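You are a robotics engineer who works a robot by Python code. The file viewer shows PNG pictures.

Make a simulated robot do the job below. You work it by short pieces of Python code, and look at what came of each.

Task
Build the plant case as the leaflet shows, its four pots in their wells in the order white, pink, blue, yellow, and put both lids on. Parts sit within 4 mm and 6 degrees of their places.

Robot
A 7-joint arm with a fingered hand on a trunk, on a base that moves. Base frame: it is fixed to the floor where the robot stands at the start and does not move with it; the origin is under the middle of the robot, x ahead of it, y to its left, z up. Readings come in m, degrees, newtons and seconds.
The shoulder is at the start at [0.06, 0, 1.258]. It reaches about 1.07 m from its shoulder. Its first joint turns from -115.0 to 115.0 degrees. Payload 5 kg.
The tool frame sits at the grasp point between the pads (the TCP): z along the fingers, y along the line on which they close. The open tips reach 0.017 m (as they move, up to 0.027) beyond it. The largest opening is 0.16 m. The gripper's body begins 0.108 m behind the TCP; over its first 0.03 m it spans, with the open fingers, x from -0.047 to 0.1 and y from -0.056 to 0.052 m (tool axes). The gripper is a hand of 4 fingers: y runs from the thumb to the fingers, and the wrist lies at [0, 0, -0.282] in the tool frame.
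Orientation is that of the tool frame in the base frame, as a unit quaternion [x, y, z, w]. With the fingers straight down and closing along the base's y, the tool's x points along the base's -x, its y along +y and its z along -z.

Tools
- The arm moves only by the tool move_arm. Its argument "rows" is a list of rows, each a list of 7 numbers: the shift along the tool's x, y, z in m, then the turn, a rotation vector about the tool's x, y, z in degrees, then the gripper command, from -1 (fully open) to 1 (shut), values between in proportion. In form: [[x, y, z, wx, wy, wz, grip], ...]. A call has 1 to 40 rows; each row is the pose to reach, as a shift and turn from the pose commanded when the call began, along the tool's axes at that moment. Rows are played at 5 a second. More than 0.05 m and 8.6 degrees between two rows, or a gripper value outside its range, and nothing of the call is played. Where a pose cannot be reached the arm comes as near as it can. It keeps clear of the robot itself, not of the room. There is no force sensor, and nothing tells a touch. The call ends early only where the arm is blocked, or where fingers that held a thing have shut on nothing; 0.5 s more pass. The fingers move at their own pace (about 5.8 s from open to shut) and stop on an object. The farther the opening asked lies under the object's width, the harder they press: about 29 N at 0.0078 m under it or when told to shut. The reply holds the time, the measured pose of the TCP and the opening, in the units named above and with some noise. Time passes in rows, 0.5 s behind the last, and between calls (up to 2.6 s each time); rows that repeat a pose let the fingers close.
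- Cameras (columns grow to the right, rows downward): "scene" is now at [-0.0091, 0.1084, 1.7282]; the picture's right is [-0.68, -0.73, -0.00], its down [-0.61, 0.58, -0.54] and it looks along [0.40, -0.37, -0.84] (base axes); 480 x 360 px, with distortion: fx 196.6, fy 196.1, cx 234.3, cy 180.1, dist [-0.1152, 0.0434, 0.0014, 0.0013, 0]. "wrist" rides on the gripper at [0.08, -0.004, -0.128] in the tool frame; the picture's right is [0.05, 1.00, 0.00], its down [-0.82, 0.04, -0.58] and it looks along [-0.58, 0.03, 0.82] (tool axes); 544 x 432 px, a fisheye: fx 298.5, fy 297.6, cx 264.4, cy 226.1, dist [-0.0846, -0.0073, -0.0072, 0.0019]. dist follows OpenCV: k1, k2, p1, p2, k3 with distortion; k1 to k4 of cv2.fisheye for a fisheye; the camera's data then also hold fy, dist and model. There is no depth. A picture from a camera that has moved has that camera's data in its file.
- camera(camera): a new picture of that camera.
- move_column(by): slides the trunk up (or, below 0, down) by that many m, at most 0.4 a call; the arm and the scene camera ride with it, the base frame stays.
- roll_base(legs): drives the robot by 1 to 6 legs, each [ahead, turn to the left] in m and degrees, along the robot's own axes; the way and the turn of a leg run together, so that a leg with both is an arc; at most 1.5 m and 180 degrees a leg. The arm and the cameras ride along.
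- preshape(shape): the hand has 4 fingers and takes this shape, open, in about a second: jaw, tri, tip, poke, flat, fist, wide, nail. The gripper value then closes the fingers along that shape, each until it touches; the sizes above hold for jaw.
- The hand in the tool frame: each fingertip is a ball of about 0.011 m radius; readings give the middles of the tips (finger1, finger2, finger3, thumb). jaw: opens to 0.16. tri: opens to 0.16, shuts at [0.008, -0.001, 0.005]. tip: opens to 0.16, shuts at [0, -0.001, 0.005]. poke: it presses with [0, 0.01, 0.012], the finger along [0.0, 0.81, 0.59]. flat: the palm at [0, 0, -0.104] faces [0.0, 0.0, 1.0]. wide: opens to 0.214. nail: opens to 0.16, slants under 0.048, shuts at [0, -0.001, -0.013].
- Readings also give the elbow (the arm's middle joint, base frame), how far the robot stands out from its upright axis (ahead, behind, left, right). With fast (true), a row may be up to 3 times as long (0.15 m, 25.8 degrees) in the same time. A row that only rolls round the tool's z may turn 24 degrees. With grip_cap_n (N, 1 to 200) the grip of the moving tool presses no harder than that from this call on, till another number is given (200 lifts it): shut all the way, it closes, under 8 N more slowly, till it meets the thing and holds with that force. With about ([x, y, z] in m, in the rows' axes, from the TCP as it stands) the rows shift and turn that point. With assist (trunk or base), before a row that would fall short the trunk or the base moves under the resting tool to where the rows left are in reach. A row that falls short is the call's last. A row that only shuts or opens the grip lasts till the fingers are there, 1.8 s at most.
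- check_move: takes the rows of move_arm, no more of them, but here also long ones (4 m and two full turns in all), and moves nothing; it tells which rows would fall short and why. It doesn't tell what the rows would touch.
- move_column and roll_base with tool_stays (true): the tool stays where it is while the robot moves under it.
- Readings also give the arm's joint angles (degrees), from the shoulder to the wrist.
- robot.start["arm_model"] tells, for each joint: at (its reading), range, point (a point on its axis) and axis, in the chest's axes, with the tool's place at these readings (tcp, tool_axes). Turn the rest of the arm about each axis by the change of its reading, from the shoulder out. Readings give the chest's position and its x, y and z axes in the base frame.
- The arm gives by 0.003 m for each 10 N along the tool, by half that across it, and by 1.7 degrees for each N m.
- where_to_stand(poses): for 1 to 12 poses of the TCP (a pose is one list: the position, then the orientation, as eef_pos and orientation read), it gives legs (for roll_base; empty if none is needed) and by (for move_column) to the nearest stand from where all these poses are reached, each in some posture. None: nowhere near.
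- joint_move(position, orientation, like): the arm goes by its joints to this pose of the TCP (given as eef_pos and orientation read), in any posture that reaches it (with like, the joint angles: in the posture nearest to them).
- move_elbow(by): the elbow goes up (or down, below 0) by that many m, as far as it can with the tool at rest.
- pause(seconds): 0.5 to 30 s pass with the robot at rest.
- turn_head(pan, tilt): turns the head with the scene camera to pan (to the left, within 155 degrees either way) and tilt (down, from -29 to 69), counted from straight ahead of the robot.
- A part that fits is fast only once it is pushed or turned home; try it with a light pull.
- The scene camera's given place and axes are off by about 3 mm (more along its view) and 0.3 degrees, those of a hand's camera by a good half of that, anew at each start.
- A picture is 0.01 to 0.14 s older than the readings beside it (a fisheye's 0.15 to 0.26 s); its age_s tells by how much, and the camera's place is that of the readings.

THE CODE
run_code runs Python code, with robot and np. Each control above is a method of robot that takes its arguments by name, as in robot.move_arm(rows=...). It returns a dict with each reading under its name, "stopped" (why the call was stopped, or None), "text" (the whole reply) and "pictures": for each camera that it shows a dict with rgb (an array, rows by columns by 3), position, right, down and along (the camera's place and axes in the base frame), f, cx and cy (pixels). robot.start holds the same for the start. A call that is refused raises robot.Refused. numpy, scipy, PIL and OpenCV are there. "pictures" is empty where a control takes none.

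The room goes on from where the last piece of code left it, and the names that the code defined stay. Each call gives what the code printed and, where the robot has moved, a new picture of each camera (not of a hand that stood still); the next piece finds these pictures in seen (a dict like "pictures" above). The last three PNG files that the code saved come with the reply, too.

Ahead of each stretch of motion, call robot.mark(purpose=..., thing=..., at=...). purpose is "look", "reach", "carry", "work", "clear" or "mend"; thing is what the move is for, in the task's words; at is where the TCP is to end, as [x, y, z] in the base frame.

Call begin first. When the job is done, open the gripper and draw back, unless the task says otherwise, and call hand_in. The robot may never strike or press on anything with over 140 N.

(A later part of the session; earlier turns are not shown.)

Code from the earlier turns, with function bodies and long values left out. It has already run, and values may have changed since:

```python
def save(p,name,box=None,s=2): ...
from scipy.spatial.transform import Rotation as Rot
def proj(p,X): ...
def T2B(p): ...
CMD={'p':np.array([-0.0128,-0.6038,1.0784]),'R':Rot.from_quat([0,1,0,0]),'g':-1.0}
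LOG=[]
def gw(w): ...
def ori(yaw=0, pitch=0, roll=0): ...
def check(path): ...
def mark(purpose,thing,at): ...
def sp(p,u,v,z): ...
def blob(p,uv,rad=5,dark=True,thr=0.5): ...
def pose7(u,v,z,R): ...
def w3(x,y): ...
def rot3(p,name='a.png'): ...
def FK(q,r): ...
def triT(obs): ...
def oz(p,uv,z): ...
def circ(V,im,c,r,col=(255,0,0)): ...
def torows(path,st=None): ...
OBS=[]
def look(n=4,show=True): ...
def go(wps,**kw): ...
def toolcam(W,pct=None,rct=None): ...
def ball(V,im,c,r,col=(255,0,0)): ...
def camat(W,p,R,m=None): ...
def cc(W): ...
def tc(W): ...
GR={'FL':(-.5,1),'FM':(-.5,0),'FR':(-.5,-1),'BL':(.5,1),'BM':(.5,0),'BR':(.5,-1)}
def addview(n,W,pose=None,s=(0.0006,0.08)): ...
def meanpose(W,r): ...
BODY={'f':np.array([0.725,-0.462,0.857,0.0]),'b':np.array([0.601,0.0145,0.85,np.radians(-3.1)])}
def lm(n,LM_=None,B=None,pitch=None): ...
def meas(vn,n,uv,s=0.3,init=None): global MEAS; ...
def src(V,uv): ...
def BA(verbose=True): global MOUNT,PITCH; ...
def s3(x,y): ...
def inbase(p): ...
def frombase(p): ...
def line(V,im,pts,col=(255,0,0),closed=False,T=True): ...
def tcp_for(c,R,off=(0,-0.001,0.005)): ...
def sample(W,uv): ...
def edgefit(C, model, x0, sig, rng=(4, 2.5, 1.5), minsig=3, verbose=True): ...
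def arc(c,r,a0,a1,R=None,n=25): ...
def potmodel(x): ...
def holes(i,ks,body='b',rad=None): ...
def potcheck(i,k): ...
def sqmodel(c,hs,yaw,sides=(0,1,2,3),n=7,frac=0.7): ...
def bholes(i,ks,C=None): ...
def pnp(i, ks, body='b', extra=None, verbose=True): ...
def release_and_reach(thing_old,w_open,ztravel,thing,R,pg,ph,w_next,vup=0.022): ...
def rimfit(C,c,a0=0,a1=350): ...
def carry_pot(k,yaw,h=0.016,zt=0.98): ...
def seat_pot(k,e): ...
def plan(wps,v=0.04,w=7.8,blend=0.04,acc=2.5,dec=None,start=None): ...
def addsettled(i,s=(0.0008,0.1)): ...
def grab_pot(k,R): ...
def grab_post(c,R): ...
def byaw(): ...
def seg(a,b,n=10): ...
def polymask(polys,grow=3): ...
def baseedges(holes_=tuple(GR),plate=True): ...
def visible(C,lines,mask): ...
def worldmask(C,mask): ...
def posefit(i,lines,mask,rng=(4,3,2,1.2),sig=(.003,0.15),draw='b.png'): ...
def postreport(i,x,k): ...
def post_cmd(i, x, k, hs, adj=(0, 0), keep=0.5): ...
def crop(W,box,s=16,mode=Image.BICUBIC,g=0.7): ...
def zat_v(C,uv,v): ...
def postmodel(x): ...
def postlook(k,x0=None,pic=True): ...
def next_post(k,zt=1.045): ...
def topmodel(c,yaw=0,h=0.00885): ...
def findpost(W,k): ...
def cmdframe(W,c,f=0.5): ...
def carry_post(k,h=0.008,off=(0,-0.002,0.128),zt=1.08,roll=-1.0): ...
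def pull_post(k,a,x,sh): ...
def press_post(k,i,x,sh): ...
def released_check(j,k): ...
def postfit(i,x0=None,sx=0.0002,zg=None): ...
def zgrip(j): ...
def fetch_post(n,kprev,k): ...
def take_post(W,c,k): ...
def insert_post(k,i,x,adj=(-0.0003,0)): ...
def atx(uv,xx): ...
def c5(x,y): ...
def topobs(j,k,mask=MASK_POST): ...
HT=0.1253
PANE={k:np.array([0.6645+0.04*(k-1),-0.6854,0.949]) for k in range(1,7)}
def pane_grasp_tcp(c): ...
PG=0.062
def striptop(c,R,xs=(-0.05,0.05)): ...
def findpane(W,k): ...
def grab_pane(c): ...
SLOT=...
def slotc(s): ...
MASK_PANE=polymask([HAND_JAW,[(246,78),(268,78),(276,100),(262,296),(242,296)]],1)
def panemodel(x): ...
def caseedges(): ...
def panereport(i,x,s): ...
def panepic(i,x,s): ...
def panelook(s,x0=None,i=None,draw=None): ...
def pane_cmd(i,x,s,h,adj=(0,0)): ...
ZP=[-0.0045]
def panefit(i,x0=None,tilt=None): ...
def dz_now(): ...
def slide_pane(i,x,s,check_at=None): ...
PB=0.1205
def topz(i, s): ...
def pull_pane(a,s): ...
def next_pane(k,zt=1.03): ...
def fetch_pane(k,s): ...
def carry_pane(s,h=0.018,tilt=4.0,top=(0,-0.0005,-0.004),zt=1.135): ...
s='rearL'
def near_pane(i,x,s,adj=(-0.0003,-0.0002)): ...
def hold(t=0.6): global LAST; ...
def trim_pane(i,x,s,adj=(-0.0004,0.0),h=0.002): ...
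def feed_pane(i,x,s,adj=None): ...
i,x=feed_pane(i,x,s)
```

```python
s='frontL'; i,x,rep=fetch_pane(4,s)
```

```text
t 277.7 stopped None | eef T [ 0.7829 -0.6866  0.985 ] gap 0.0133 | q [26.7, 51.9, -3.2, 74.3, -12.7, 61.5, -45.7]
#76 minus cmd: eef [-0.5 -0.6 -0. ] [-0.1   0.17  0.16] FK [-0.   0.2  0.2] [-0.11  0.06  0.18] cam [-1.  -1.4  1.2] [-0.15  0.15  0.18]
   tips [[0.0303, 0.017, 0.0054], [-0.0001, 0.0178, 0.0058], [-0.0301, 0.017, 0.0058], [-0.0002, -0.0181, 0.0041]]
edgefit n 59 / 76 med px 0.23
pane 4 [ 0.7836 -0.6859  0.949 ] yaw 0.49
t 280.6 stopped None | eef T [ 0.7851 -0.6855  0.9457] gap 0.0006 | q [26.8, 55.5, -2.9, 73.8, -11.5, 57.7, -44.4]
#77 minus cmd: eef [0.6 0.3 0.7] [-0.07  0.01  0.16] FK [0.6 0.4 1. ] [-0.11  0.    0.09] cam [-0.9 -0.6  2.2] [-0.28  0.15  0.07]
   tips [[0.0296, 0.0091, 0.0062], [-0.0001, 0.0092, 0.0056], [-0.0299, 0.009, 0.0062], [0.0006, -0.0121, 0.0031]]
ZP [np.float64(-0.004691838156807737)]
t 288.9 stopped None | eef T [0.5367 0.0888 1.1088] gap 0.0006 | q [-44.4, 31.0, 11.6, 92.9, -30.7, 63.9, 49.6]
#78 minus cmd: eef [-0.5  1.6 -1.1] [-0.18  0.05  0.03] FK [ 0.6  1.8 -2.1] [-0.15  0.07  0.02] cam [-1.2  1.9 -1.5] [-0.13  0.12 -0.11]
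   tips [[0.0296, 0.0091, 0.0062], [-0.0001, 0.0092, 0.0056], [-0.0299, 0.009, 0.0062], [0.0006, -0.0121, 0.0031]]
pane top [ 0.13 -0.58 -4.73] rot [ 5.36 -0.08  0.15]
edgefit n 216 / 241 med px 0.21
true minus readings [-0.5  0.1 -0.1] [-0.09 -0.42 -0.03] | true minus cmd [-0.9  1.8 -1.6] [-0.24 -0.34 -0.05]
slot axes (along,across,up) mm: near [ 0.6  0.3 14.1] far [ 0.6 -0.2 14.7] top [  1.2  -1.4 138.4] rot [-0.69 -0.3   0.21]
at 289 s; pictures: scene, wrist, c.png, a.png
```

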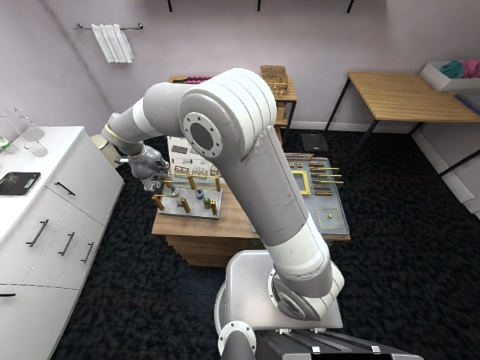

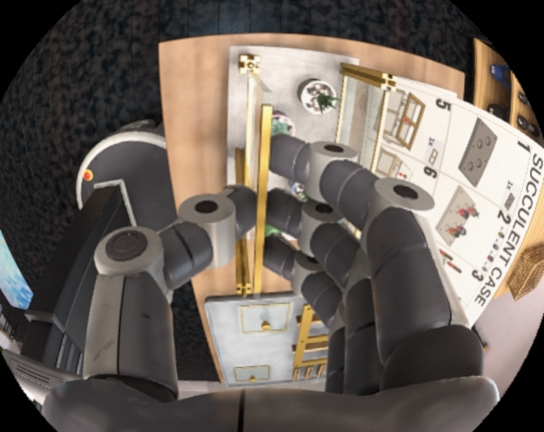

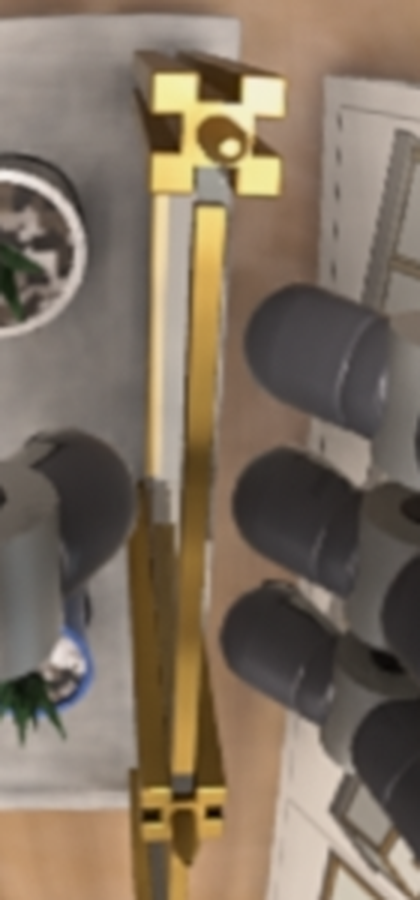

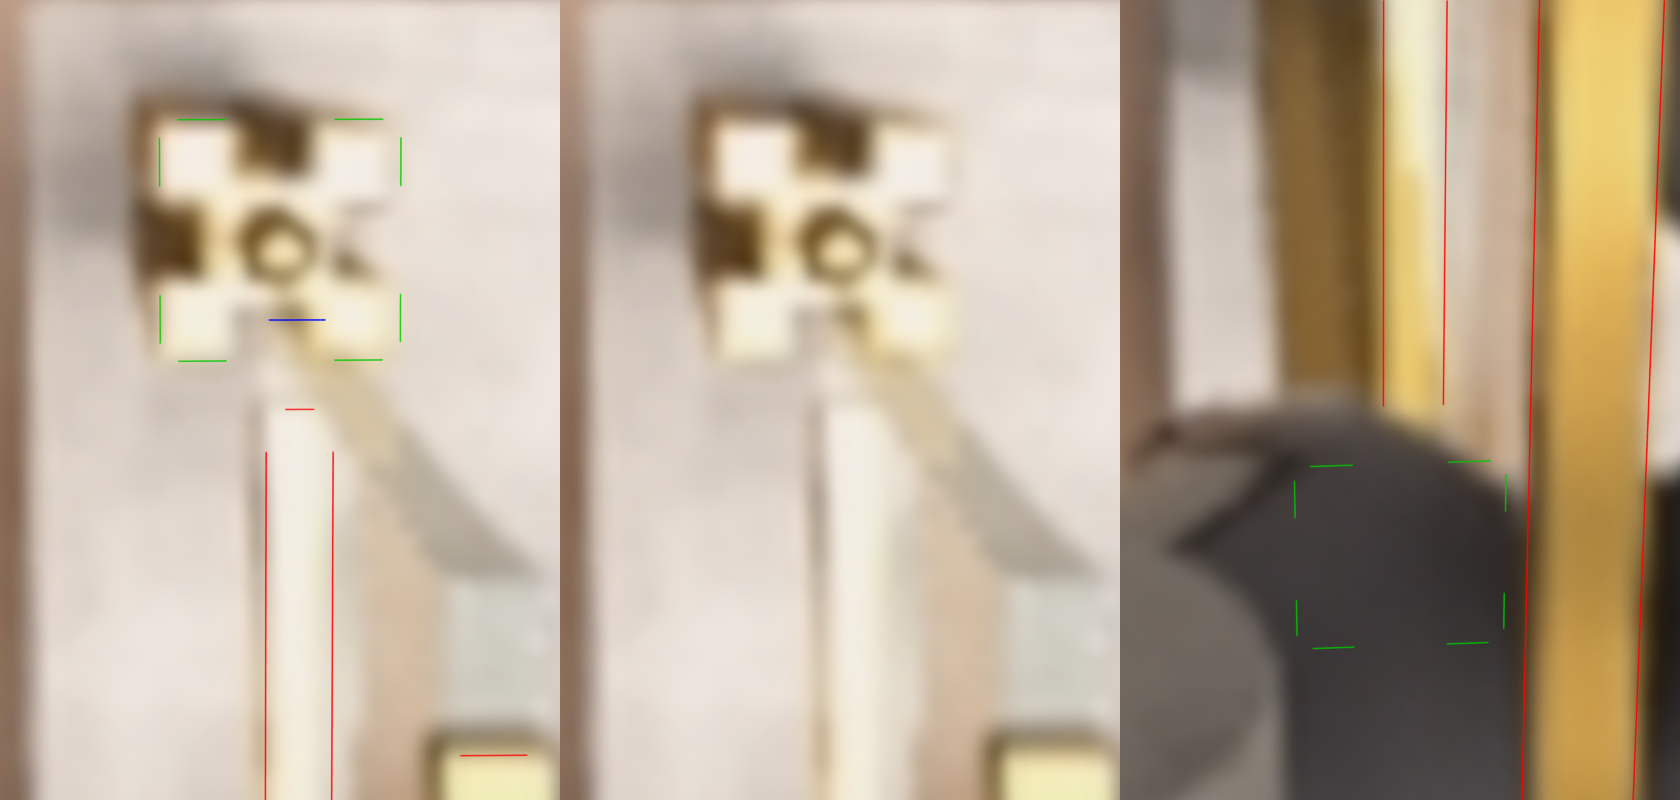

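```python
def groovemodel(c,yaw):
    out=[]
    for q in range(4):
        R=Rot.from_euler('z',yaw+q*np.pi/2)
        for sg in (-1,1): out.append(T2B(c+R.apply(seg([0.0060,sg*0.0029,0],[0.0080,sg*0.0029,0],4))))
        out.append(T2B(c+R.apply(seg([0.0048,-0.0014,0],[0.0048,0.0014,0],4))))
    return out
def caseedges(near=None):
    out=[]
    for k in GR:
        c=lm('b:'+k)+[0,0,HT]; out+=topmodel(c,BODY['b'][3],0.009)+groovemodel(c,BODY['b'][3])*(4 if k==near else 1)
    return out+baseedges(())
def panelook(s,x0=None,i=None,draw=None):
    if i is None: look(); i=len(OBS)-1
    x=panefit(i,x0); posefit(i,caseedges(SLOT[s][0]),MASK_PANE,rng=(2.5,2,1.5,1.2,1.2),sig=(.003,0.05),draw=draw); rep=panereport(i,x,s); panepic(i,x,s); return i,x,rep
for j,ss in ((61,'rearR'),(72,'rearL'),(73,'rearL')): panelook(ss,i=j)
i,x,rep=panelook(s,i=78)
i,x,rep=near_pane(i,x,s,(-0.0003,0))
```

```text
pane top [-0.54 -0.18 -4.73] rot [5.65 0.05 0.09]
edgefit n 431 / 469 med px 0.20
true minus readings [0.6 1.2 0.8] [-0.   -0.   -0.08] | true minus cmd [ 0.   1.6 -0.5] [-0.15  0.29 -0.26]
slot axes (along,across,up) mm: near [-1.4  0.1 -7.3] far [-1.4 -0.5 -6.1] top [ -0.2  -0.9 117.3] rot [-0.31 -0.56  0.3 ]
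pane top [-1.52  0.08 -4.7 ] rot [ 4.8   0.33 -0.83]
edgefit n 435 / 486 med px 0.20
true minus readings [ 1.2  0.4 -0.7] [-0.11 -0.03 -0.01] | true minus cmd [ 1.3  0.7 -2.2] [-0.53 -0.06 -0.02]
slot axes (along,across,up) mm: near [-0.3  0.3  2. ] far [-0.3  0.4  2. ] top [ -0.3   0.1 126. ] rot [-0.09  0.02 -0.04]
pane top [-1.54  0.32 -4.69] rot [ 5.33 -0.02 -1.37]
edgefit n 478 / 529 med px 0.20
true minus readings [ 1.   1.3 -0.4] [-0.03  0.03 -0.07] | true minus cmd [ 1.7  2.  -2.8] [-0.48 -0.   -0.04]
slot axes (along,across,up) mm: near [ 0.3 -1.  -9.3] far [ 0.3  0.2 -8.6] top [  1.    0.7 115. ] rot [ 0.5  -0.3  -0.55]
pane top [ 0.13 -0.58 -4.73] rot [ 5.36 -0.08  0.15]
edgefit n 373 / 411 med px 0.20
true minus readings [ 0.6  0.  -0.6] [-0.09 -0.19 -0.01] | true minus cmd [ 0.3  1.8 -2.1] [-0.24 -0.11 -0.03]
slot axes (along,across,up) mm: near [ 0.6  0.9 13.6] far [ 0.6  0.5 14.2] top [  1.2  -0.3 137.9] rot [-0.46 -0.31  0.19]
t 290.5 stopped None | eef T [0.5367 0.0876 1.0961] gap 0.0000 | q [-44.1, 31.7, 11.7, 93.6, -30.1, 62.4, 49.9]
#79 minus cmd: eef [-0.7  1.9 -3.4] [-0.42  0.11 -0.25] FK [-0.5  1.9 -3. ] [-0.38  0.07 -0.1 ] cam [-2.8  1.7 -2. ] [-0.41  0.18 -0.25]
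   tips [[0.0296, 0.0091, 0.0062], [-0.0001, 0.0092, 0.0056], [-0.0299, 0.009, 0.0062], [0.0006, -0.0121, 0.0031]]
pane top [ 0.16 -0.5  -4.74] rot [ 5.26 -0.12  0.06]
edgefit n 386 / 413 med px 0.20
true minus readings [ 1.1 -1.  -0.2] [-0.16 -0.22  0.04] | true minus cmd [-0.2  0.8 -3. ] [-0.57 -0.1  -0.16]
slot axes (along,across,up) mm: near [-2.  -0.1  2.2] far [-2.  -0.2  3. ] top [ -1.2  -0.3 126.6] rot [-0.11 -0.36  0.04]
at 291 s; pictures: scene, wrist, a.png
```

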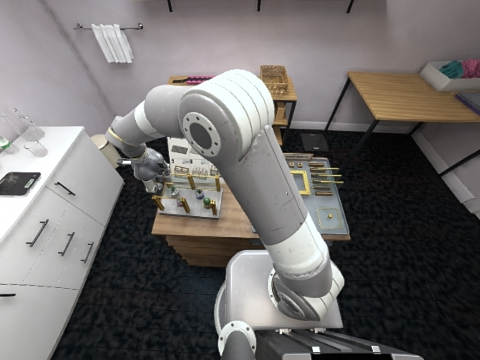

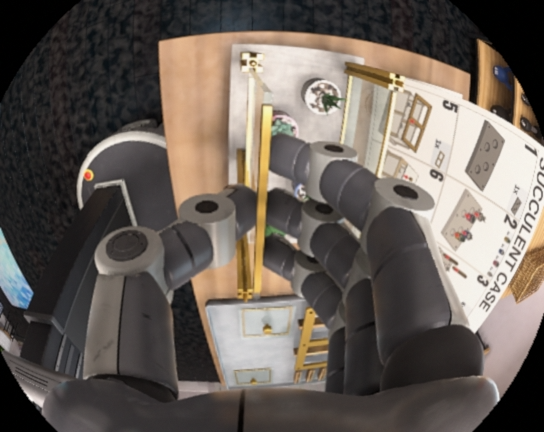

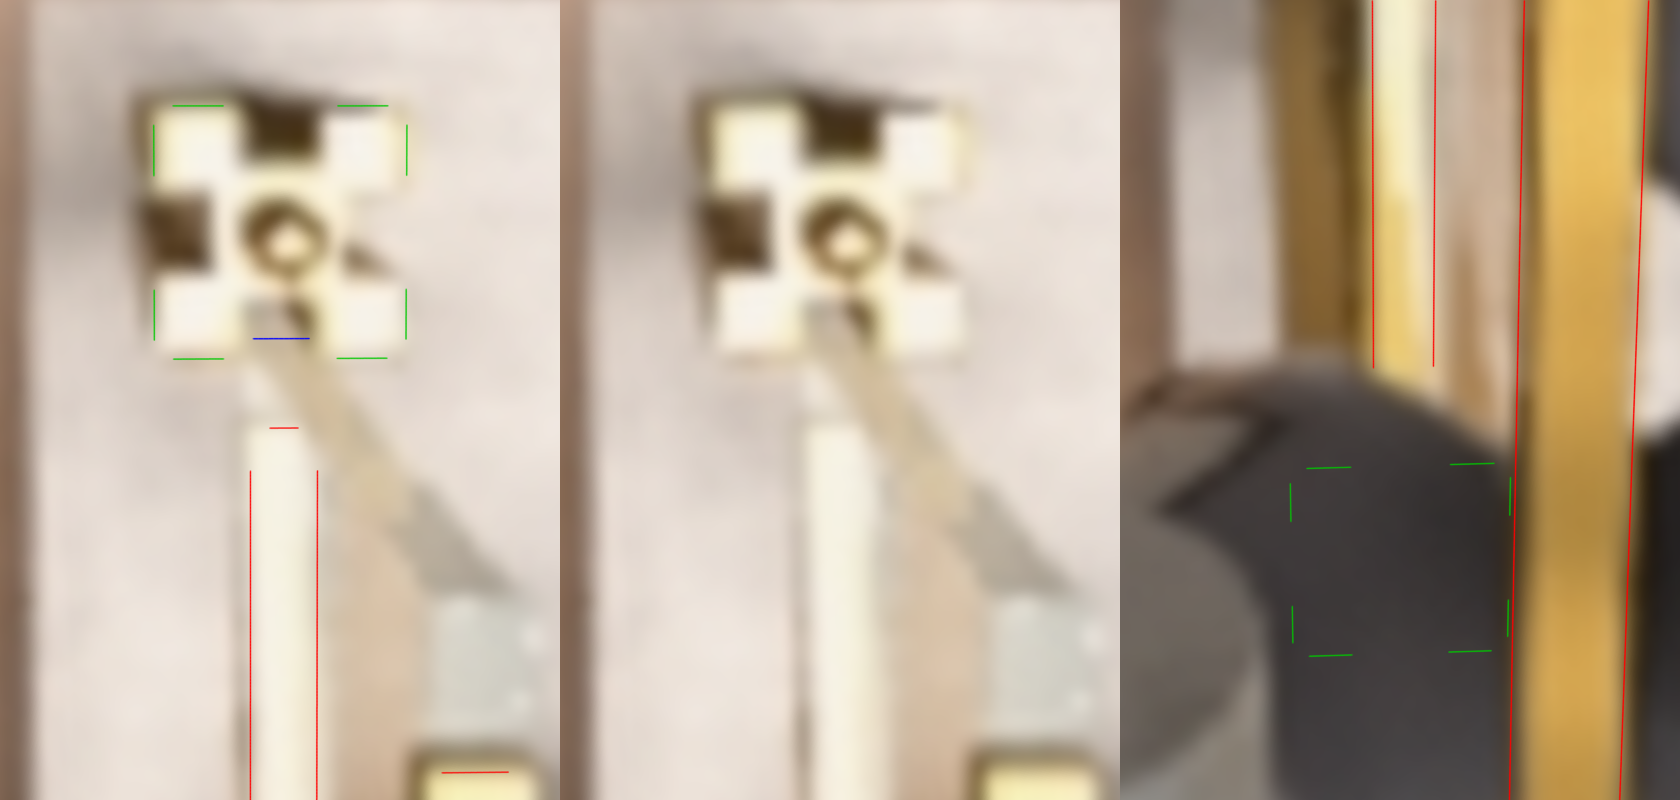

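```python
i,x=feed_pane(i,x,s,adj=(-0.0006,0))
```

```text
slot axes (along,across,up) mm: near [-2.  -0.1  2.2] far [-2.  -0.2  3. ] top [ -1.2  -0.3 126.6] rot [-0.11 -0.36  0.04]
t 292.1 stopped None | eef T [0.5379 0.0885 1.0868] gap 0.0000 | q [-44.2, 32.6, 11.5, 93.6, -30.0, 61.3, 50.5]
#80 minus cmd: eef [ 0.4  1.4 -2.1] [-0.42  0.11 -0.25] FK [ 1.2  1.6 -1.7] [-0.37  0.05 -0.21] cam [-1.2  0.6 -1. ] [-0.48  0.11 -0.17]
   tips [[0.0296, 0.0091, 0.0062], [-0.0001, 0.0092, 0.0056], [-0.0299, 0.009, 0.0062], [0.0006, -0.0121, 0.0031]]
pane top [ 0.42 -0.53 -4.74] rot [ 2.18  1.03 -0.02]
edgefit n 410 / 448 med px 0.20
true minus readings [ 0.1 -0.  -0. ] [-0.15 -0.17  0.07] | true minus cmd [ 0.3  1.2 -1.6] [-0.58 -0.09 -0.14]
slot axes (along,across,up) mm: near [ 2.5  6.9 -5.5] far [ 2.5  7.2 -7.2] top [  0.8   0.2 117.5] rot [-3.17  0.77 -0.12]
dz -0.0031853561504888717 -0.0018953434222592769
slot axes (along,across,up) mm: near [ 2.5  6.9 -5.5] far [ 2.5  7.2 -7.2] top [  0.8   0.2 117.5] rot [-3.17  0.77 -0.12]
t 295.2 stopped None | eef T [0.5362 0.0864 0.9678] gap 0.0007 | q [-45.9, 42.6, 9.3, 96.7, -28.8, 45.5, 58.8]
#81 minus cmd: eef [1.6 0.4 1.9] [-0.15 -0.1  -0.14] FK [1.  1.4 2.6] [ 0.02 -0.11 -0.06] cam [0.7 0.5 2. ] [-0.01 -0.06 -0.14]
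   tips [[0.0296, 0.0091, 0.0062], [-0.0001, 0.0092, 0.0056], [-0.0299, 0.009, 0.0062], [0.0006, -0.0121, 0.0031]]
edgefit n 313 / 355 med px 0.22
true minus readings [ 0.7 -0.1 -0.6] [-0.15 -0.17 -0.01] | true minus cmd [1.9 0.7 1.5] [-0.19 -0.26 -0.12]
top under post tops (mm) -2.3698791600262057
at 295 s; pictures: scene, wrist, a.png, b.png
```

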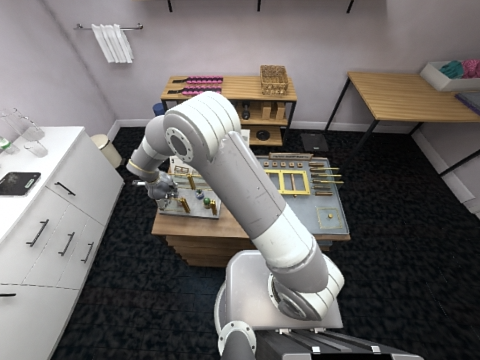

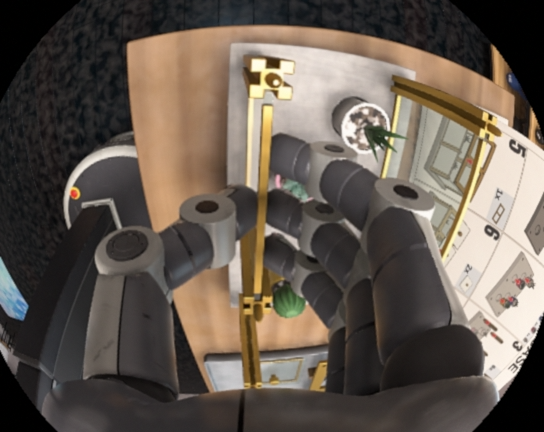

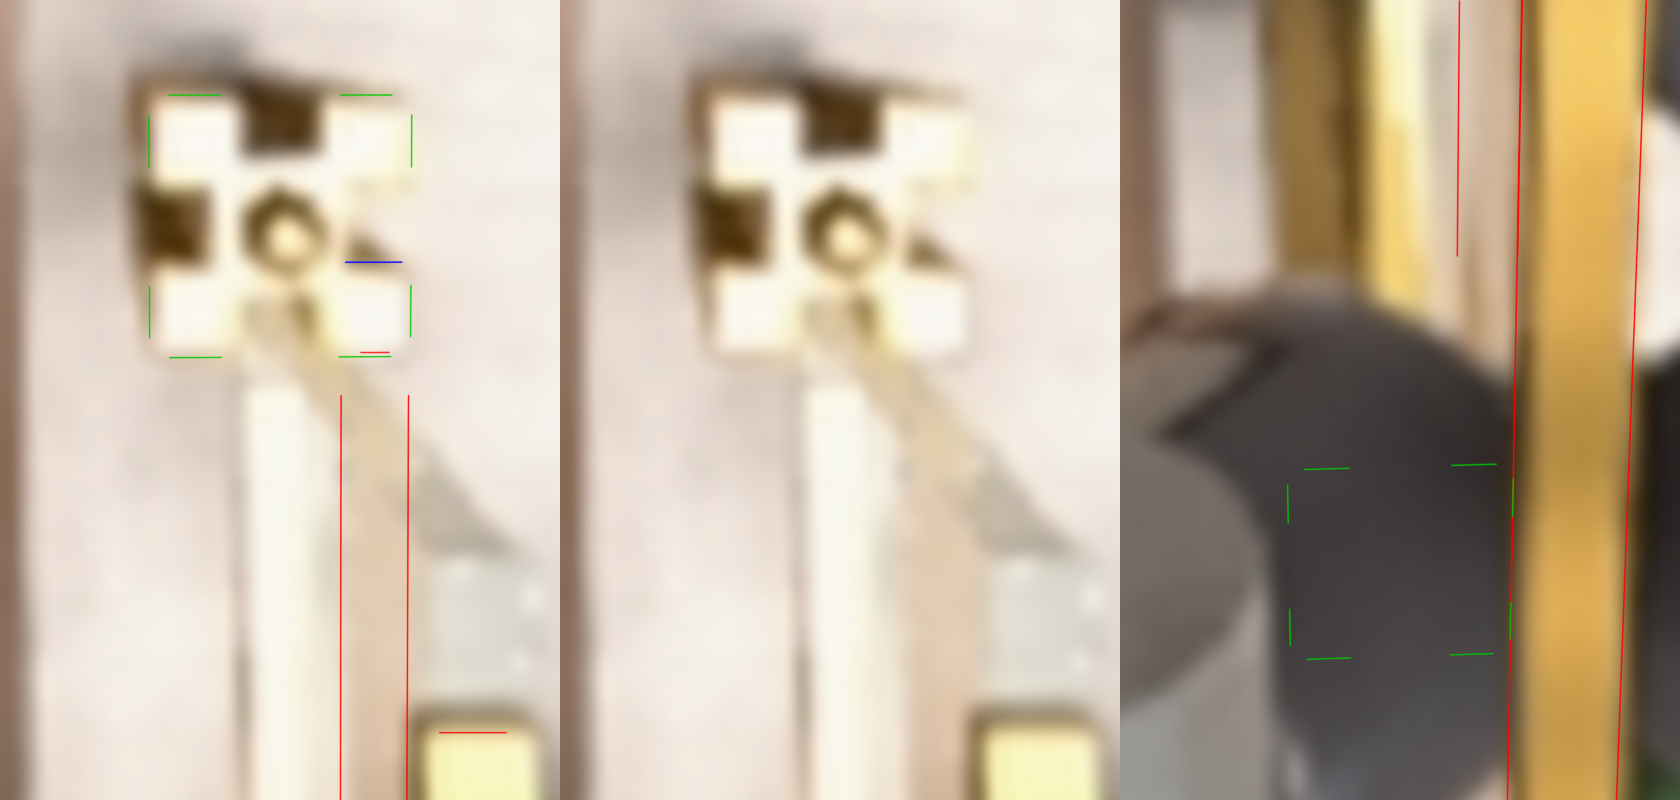

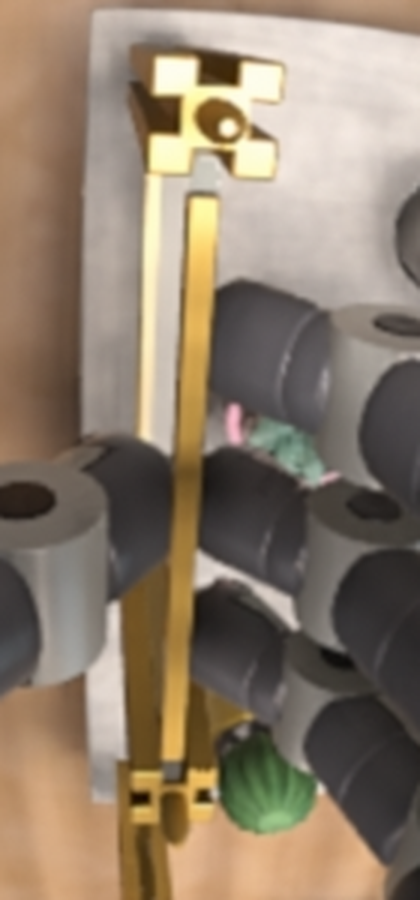

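```python
def panefit(i,x0=None,tilt=None):
    Ct=tc(OBS[i]); x=np.array([0,-0.0003,-0.004,0.095,0,0]) if x0 is None else np.array(x0); x[2]=ZP[0]; x[4]=0
    y=edgefit(Ct,lambda y: striptop(y[:3],Rot.from_rotvec(y[3:6]))[:3],x,[.003,.002,.0002,.001,.001,.02],rng=(4,2,1.2),verbose=False)
    best=None; t0=np.degrees(x[3]); wd=2.0 if x0 is None else 1.0
    for t in np.radians(np.arange(t0-wd,t0+wd,0.1)):
        pts=y[:3]+Rot.from_rotvec([t,y[4],y[5]]).apply(seg([0.052,0,PB],[-0.03,0,PB],40)); c=sample(Ct,proj(Ct,pts)); s=np.mean(2*c[:,1]-1.2*c[:,2])
        if best is None or s>best[0]: best=(s,t)
    y[3]=best[1] if tilt is None else np.radians(tilt)
    x=edgefit(Ct,lambda x:[m for j,m in enumerate(panemodel(x)) if j!=3],y,[.003,.002,.0002,.03,.02,.02],rng=(2.5,1.5,1.2),verbose=False)
    print('pane top',np.round(x[:3]*1000,2),'rot',np.round(np.degrees(x[3:6]),2)); return x
def slide_pane(i,x,s):
    Rs=ori(SLOT[s][2]+byaw()); n,fa,t=panereport(i,x,s); h=(n[2]+fa[2])/2
    assert max(abs(n[1]),abs(fa[1]))<0.002,'fit off'
    p0=CMD['p']-Rs.apply([np.clip(t[0]+0.0005,-.0012,.0012),np.clip(t[1],-.0012,.0012),0])*0.7
    pe=p0-[0,0,h+HT+0.004]
    mark('carry','pane',pe)
    go([(pe+[0,0,0.014],None,None,0.013),(pe,None,None,0.004)],blend=0,dec=[0.6,0.2])
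    W=look(); return len(OBS)-1
s='frontR'; i,x,rep=fetch_pane(3,s)
```

```text
t 302.3 stopped None | eef T [ 0.743  -0.6862  0.9847] gap 0.0132 | q [35.0, 47.2, 7.0, 83.9, -21.1, 55.7, -38.7]
#83 minus cmd: eef [-0.4 -0.2 -0.3] [-0.23 -0.02 -0.19] FK [-0.9 -0.9 -0. ] [-0.31 -0.08 -0.21] cam [-1.6 -2.  -1.4] [-0.28  0.   -0.32]
   tips [[0.0297, 0.0172, 0.0058], [0.0011, 0.0175, 0.0056], [-0.0301, 0.0172, 0.0062], [0.0002, -0.0186, 0.0033]]
edgefit n 52 / 76 med px 0.21
pane 3 [ 0.7429 -0.6842  0.949 ] yaw -0.29
t 305.1 stopped None | eef T [ 0.7444 -0.682   0.9458] gap 0.0000 | q [34.5, 50.8, 6.7, 83.8, -20.3, 51.6, -36.9]
#84 minus cmd: eef [0.4 1.9 0.8] [-0.23 -0.02 -0.19] FK [-0.5  0.4  0.8] [-0.26 -0.05 -0.25] cam [-0.3  0.   1.3] [-0.34  0.01 -0.35]
   tips [[0.0304, 0.0101, 0.0063], [0.0, 0.0101, 0.0063], [-0.0298, 0.0101, 0.0059], [0.0003, -0.0121, 0.0044]]
ZP [np.float64(-0.00502892515411002)]
t 312.4 stopped None | eef T [ 0.5301 -0.0461  1.1077] gap 0.0000 | q [-19.1, 18.7, 29.0, 114.6, -32.8, 54.5, 49.4]
#85 minus cmd: eef [ 0.2  1.2 -1.8] [0.23 0.03 0.05] FK [-0.4  1.7 -1.7] [0.11 0.08 0.2 ] cam [-1.8  0.5 -1.6] [0.06 0.21 0.07]
   tips [[0.0304, 0.0101, 0.0063], [0.0, 0.0101, 0.0063], [-0.0298, 0.0101, 0.0059], [0.0004, -0.0113, 0.0049]]
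pane top [-1.22 -0.27 -5.05] rot [ 4.67 -0.25 -0.09]
edgefit n 358 / 384 med px 0.20
true minus readings [ 1.5 -0.6  0. ] [-0.01 -0.14  0.02] | true minus cmd [ 0.8  0.5 -1.7] [ 0.12 -0.03  0.13]
slot axes (along,across,up) mm: near [-1.7  2.7 14.2] far [-1.7  3.1 14.5] top [ -1.4   0.7 138.3] rot [-1.05 -0.13 -0.2 ]
at 312 s; pictures: scene, wrist, c.png, a.png
```

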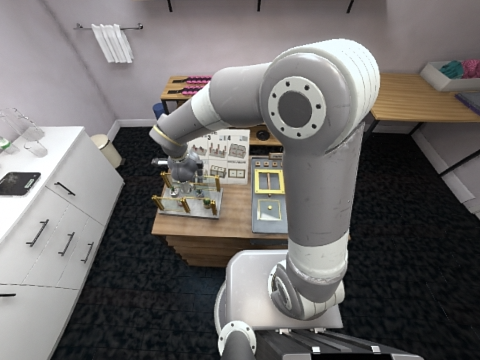

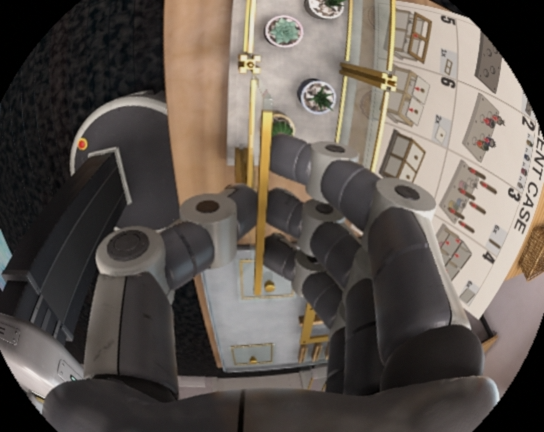

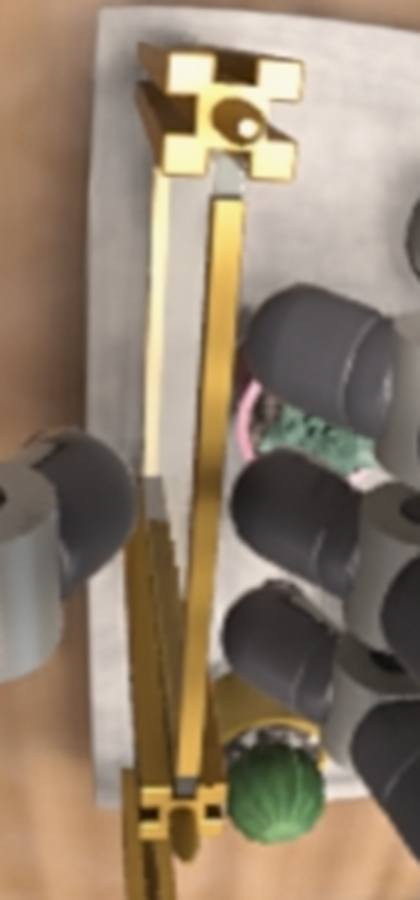

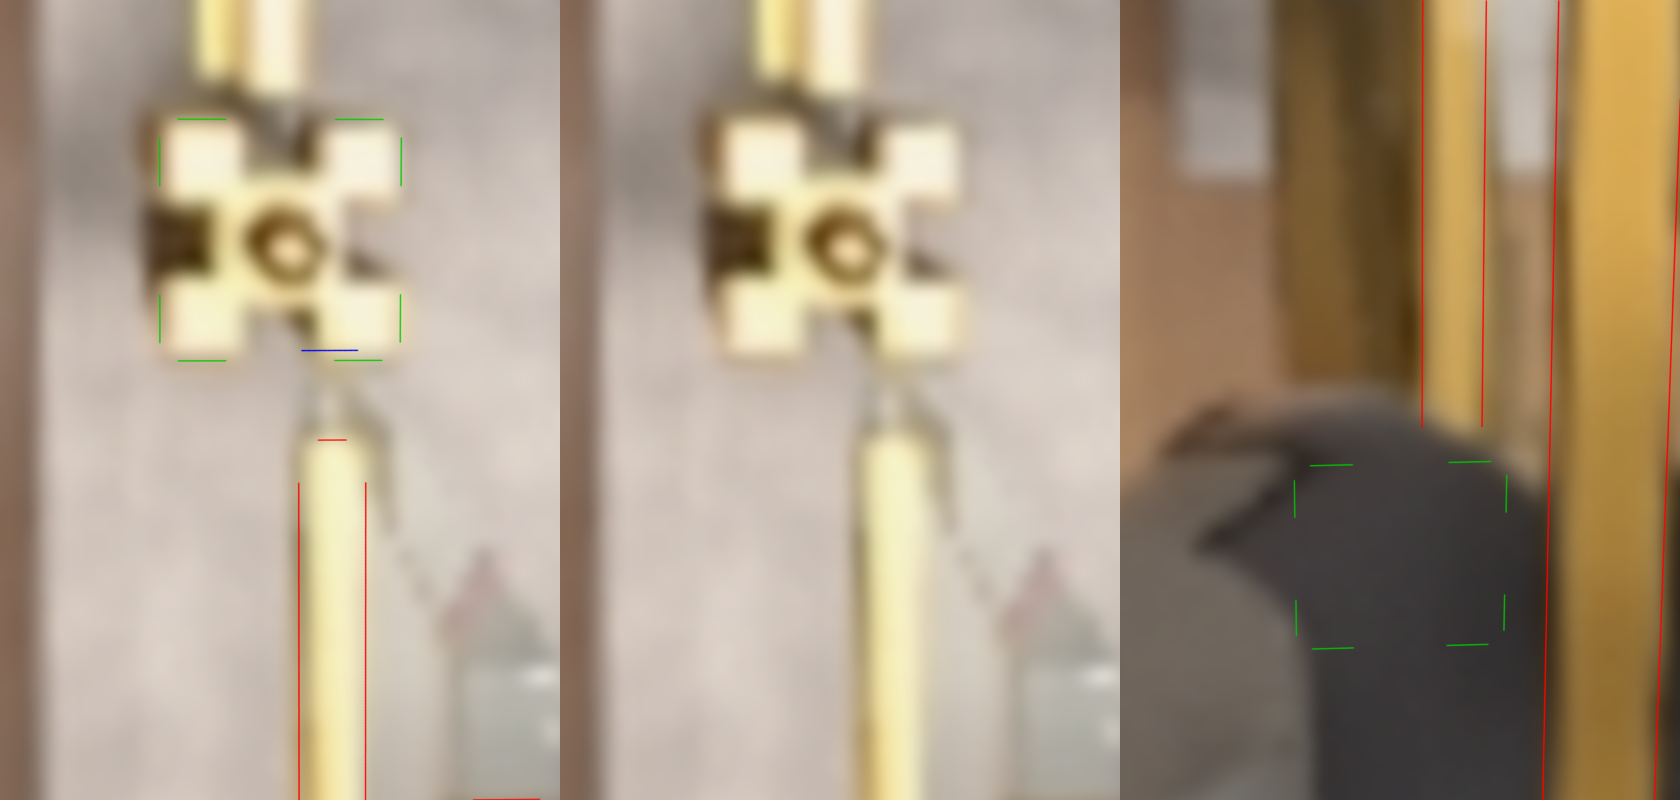

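```python
def finish_pane(i,x,s):
    i,x,rep=near_pane(i,x,s,(-0.0002,0)); n,fa,t=rep
    assert abs(n[1]-fa[1])<0.0012 and np.abs(n[:2]).max()<0.003 and min(n[2],fa[2])>0.001,'look first'
    return feed_pane(i,x,s,adj=(-0.0006,0))
i,x=finish_pane(i,x,s)
```

```text
t 314.0 stopped None | eef T [ 0.5277 -0.0447  1.0977] gap 0.0000 | q [-19.5, 20.2, 28.6, 114.5, -32.9, 53.8, 50.4]
#86 minus cmd: eef [-1.5  1.3 -1. ] [-0.18  0.02 -0.08] FK [-0.6  1.2 -2.3] [-0.21 -0.16 -0.13] cam [-1.5  1.4 -1.8] [-0.17 -0.07 -0.18]
   tips [[0.0304, 0.0101, 0.0063], [0.0, 0.0101, 0.0063], [-0.0298, 0.0101, 0.0059], [0.0004, -0.0113, 0.0049]]
pane top [-2.45 -0.26 -5.05] rot [ 4.62  0.43 -0.15]
edgefit n 357 / 382 med px 0.20
true minus readings [ 1.3  1.4 -0.4] [ 0.   -0.27 -0.02] | true minus cmd [ 0.1  2.7 -2.1] [-0.18 -0.34 -0.15]
slot axes (along,across,up) mm: near [1.7 0.2 3.5] far [ 1.7 -0.2  2.7] top [  0.8  -0.8 127.1] rot [-0.38  0.39  0.19]
slot axes (along,across,up) mm: near [1.7 0.2 3.5] far [ 1.7 -0.2  2.7] top [  0.8  -0.8 127.1] rot [-0.38  0.39  0.19]
t 315.6 stopped None | eef T [ 0.5285 -0.0472  1.0873] gap 0.0000 | q [-19.7, 20.9, 28.2, 115.4, -33.0, 52.0, 51.4]
#87 minus cmd: eef [-0.5  1.1 -0.3] [-0.18  0.02 -0.08] FK [-1.7  1.3 -1.8] [-0.16 -0.08 -0.08] cam [-1.2 -0.4 -1.1] [-0.18 -0.04 -0.16]
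   tips [[0.0304, 0.0101, 0.0063], [0.0, 0.0101, 0.0063], [-0.0298, 0.0101, 0.0059], [0.0004, -0.0113, 0.0049]]
pane top [-2.47 -0.24 -5.04] rot [ 4.6   0.37 -0.14]
edgefit n 354 / 380 med px 0.20
true minus readings [1.4 1.3 0.6] [ 0.01 -0.24 -0.01] | true minus cmd [ 0.3  2.  -0.4] [-0.16 -0.27 -0.11]
slot axes (along,across,up) mm: near [-1.4  0.3 -6. ] far [-1.4 -0.1 -6.7] top [ -2.2  -0.6 117.7] rot [-0.33  0.35  0.17]
dz -0.0016356573382976247 -0.0010421230236461465
slot axes (along,across,up) mm: near [-1.4  0.3 -6. ] far [-1.4 -0.1 -6.7] top [ -2.2  -0.6 117.7] rot [-0.33  0.35  0.17]
t 318.8 stopped None | eef T [ 0.5284 -0.0461  0.9676] gap 0.0000 | q [-25.5, 34.0, 21.7, 117.3, -40.7, 36.2, 66.7]
#88 minus cmd: eef [-1.2  1.4  3. ] [-0.22 -0.23 -0.18] FK [0.5 0.5 2.6] [-0.22 -0.26 -0.1 ] cam [-1.1  0.7  3.2] [-0.19 -0.14 -0.25]
   tips [[0.0304, 0.0101, 0.0063], [0.0003, 0.0093, 0.0064], [-0.0298, 0.0101, 0.0059], [0.0004, -0.0113, 0.0049]]
edgefit n 252 / 274 med px 0.29
true minus readings [ 1.1  1.  -0.4] [-0.17 -0.22  0.01] | true minus cmd [0.5 1.8 2.5] [-0.38 -0.44 -0.16]
top under post tops (mm) -2.3872690887159207
at 319 s; pictures: scene, wrist, a.png, b.png
```

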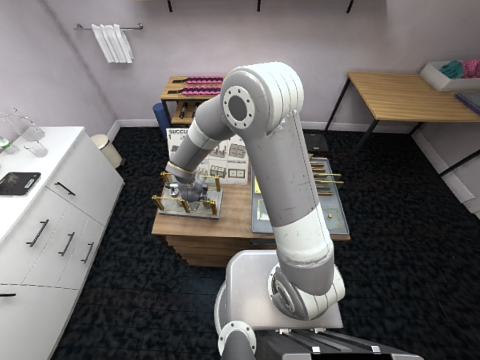

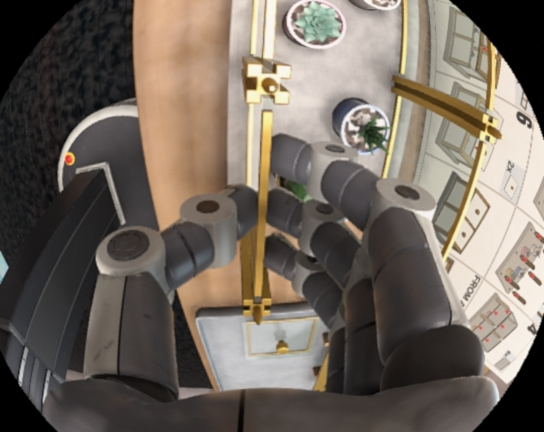

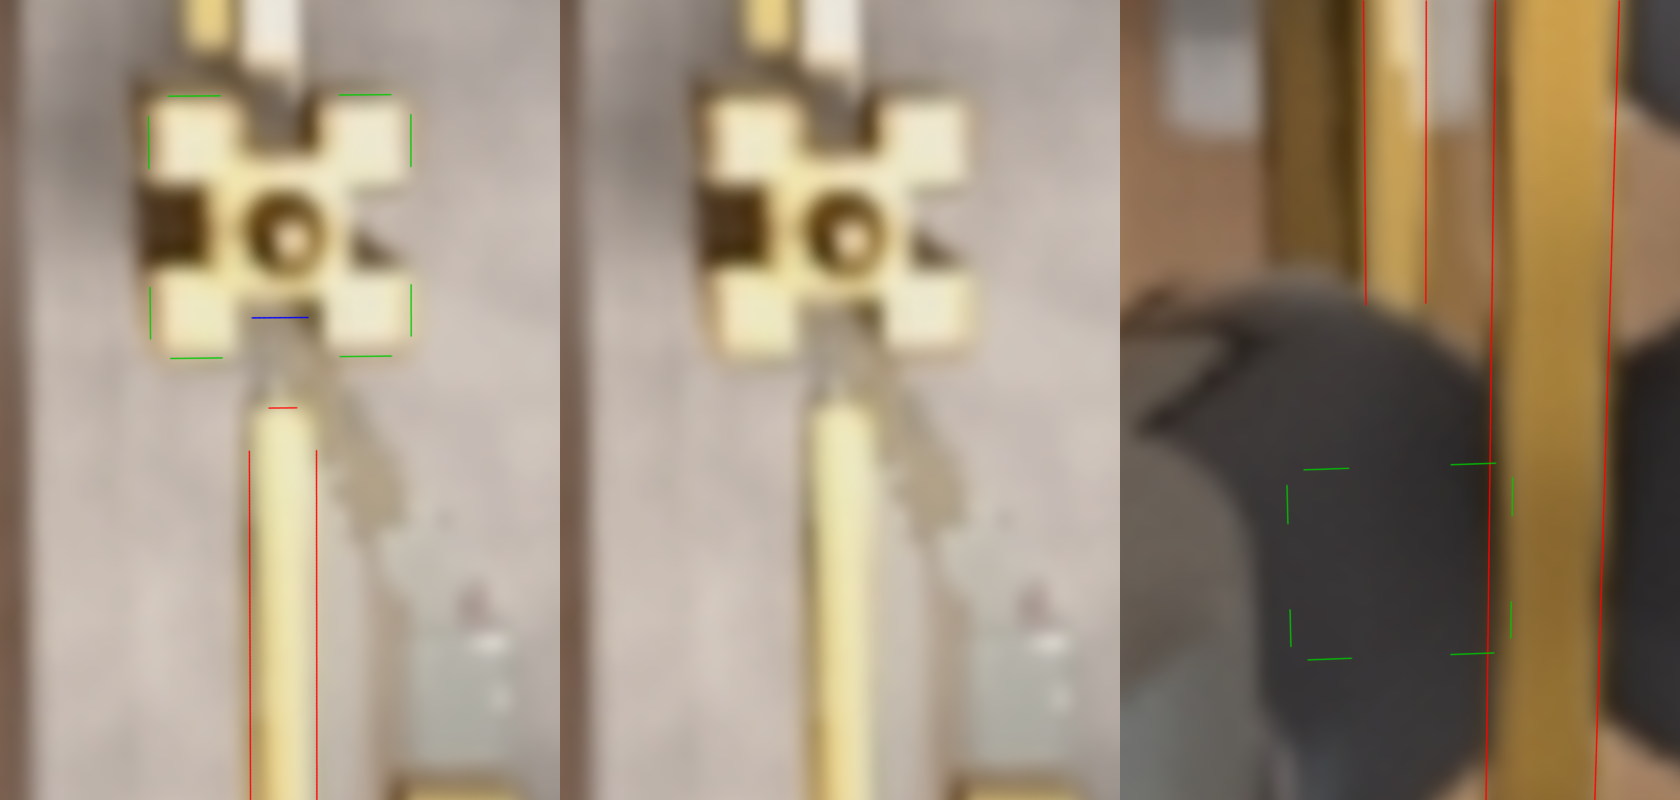

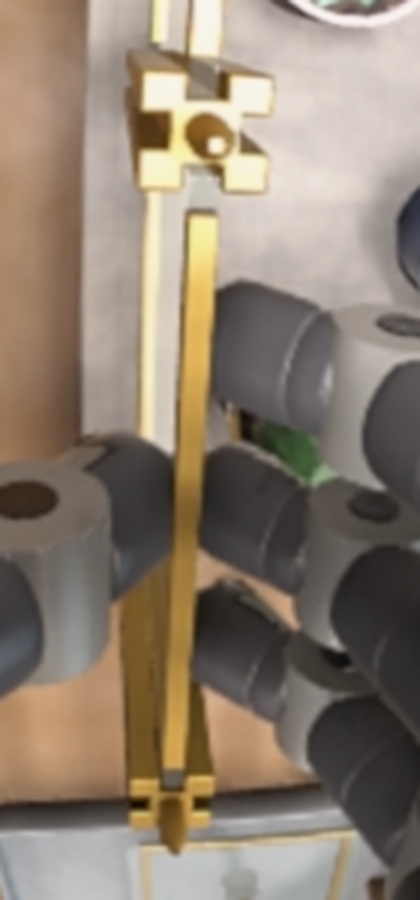

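```python
def fetch_pane(k,s):
    Wr,W=next_pane(k); save(Wr,'c.png',(200,40,340,340),3); c=findpane(W,k)
    assert np.abs(c-PANE[k]).max()<0.003
    c[1]=(c[1]+PANE[k][1])/2-0.0004
    W=grab_pane(cmdframe(W,c,0.3)); ZP[0]=meanpose(W,W['r'])[0][2]-0.951; print('ZP',ZP)
    tips=np.array(LAST['fingertips']); assert tips[:3,1].max()<0.012
    carry_pane(s,h=0.015,tilt=5.2,top=(-0.0003,-0.0002,ZP[0]))
    return panelook(s,i=len(OBS)-1)
s='left'; i,x,rep=fetch_pane(2,s)
```

```text
t 325.3 stopped None | eef T [ 0.7031 -0.6849  0.9853] gap 0.0140 | q [45.3, 44.3, 18.4, 92.1, -31.0, 52.5, -31.9]
#90 minus cmd: eef [-0.3  1.1  0.3] [-0.17  0.07  0.16] FK [-0.5  0.3  0.5] [-0.07  0.01  0.16] cam [-2.1 -0.6 -0.1] [-0.04  0.04  0.06]
   tips [[0.0306, 0.0168, 0.0056], [0.0003, 0.017, 0.0061], [-0.0296, 0.0167, 0.0061], [-0.0003, -0.019, 0.004]]
edgefit n 59 / 76 med px 0.27
pane 2 [ 0.7028 -0.6854  0.949 ] yaw -0.44
t 328.2 stopped None | eef T [ 0.7035 -0.6854  0.9447] gap 0.0014 | q [44.4, 48.2, 17.2, 91.7, -30.9, 48.3, -29.9]
#91 minus cmd: eef [-0.4  0.8 -0.3] [-0.17  0.07  0.16] FK [0.1 0.3 0.8] [-0.05 -0.02  0.12] cam [-1.6 -1.2  0.9] [-0.14 -0.    0.1 ]
   tips [[0.0304, 0.0103, 0.006], [0.0004, 0.0098, 0.0062], [-0.0297, 0.0089, 0.0051], [0.0003, -0.0118, 0.0025]]
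ZP [np.float64(-0.005506570554653978)]
t 336.9 stopped None | eef T [0.6069 0.1517 1.1041] gap 0.0015 | q [-41.0, 51.4, 19.2, 58.7, -45.6, 91.5, 126.6]
#92 minus cmd: eef [-0.9  1.8 -5. ] [-0.12 -0.35  0.32] FK [ 0.4  0.1 -2.4] [-0.08 -0.34  0.28] cam [-1.  -0.  -3.2] [ 0.07 -0.34  0.25]
   tips [[0.0296, 0.0093, 0.0046], [0.0004, 0.0098, 0.0062], [-0.0297, 0.0089, 0.0051], [0.0003, -0.0118, 0.0025]]
pane top [ 0.37 -0.29 -5.5 ] rot [ 6.19  0.26 -0.32]
edgefit n 558 / 589 med px 0.20
true minus readings [-0.1  0.2 -0.5] [-0.1   0.08 -0.01] | true minus cmd [-0.6  0.8 -4. ] [-0.15 -0.26  0.28]
slot axes (along,across,up) mm: near [ 1.1 -2.4 12.6] far [ 1.1 -1.1 11.5] top [  0.    0.1 136. ] rot [ 0.85  0.51 -0.62]
at 337 s; pictures: scene, wrist, c.png, a.png
```

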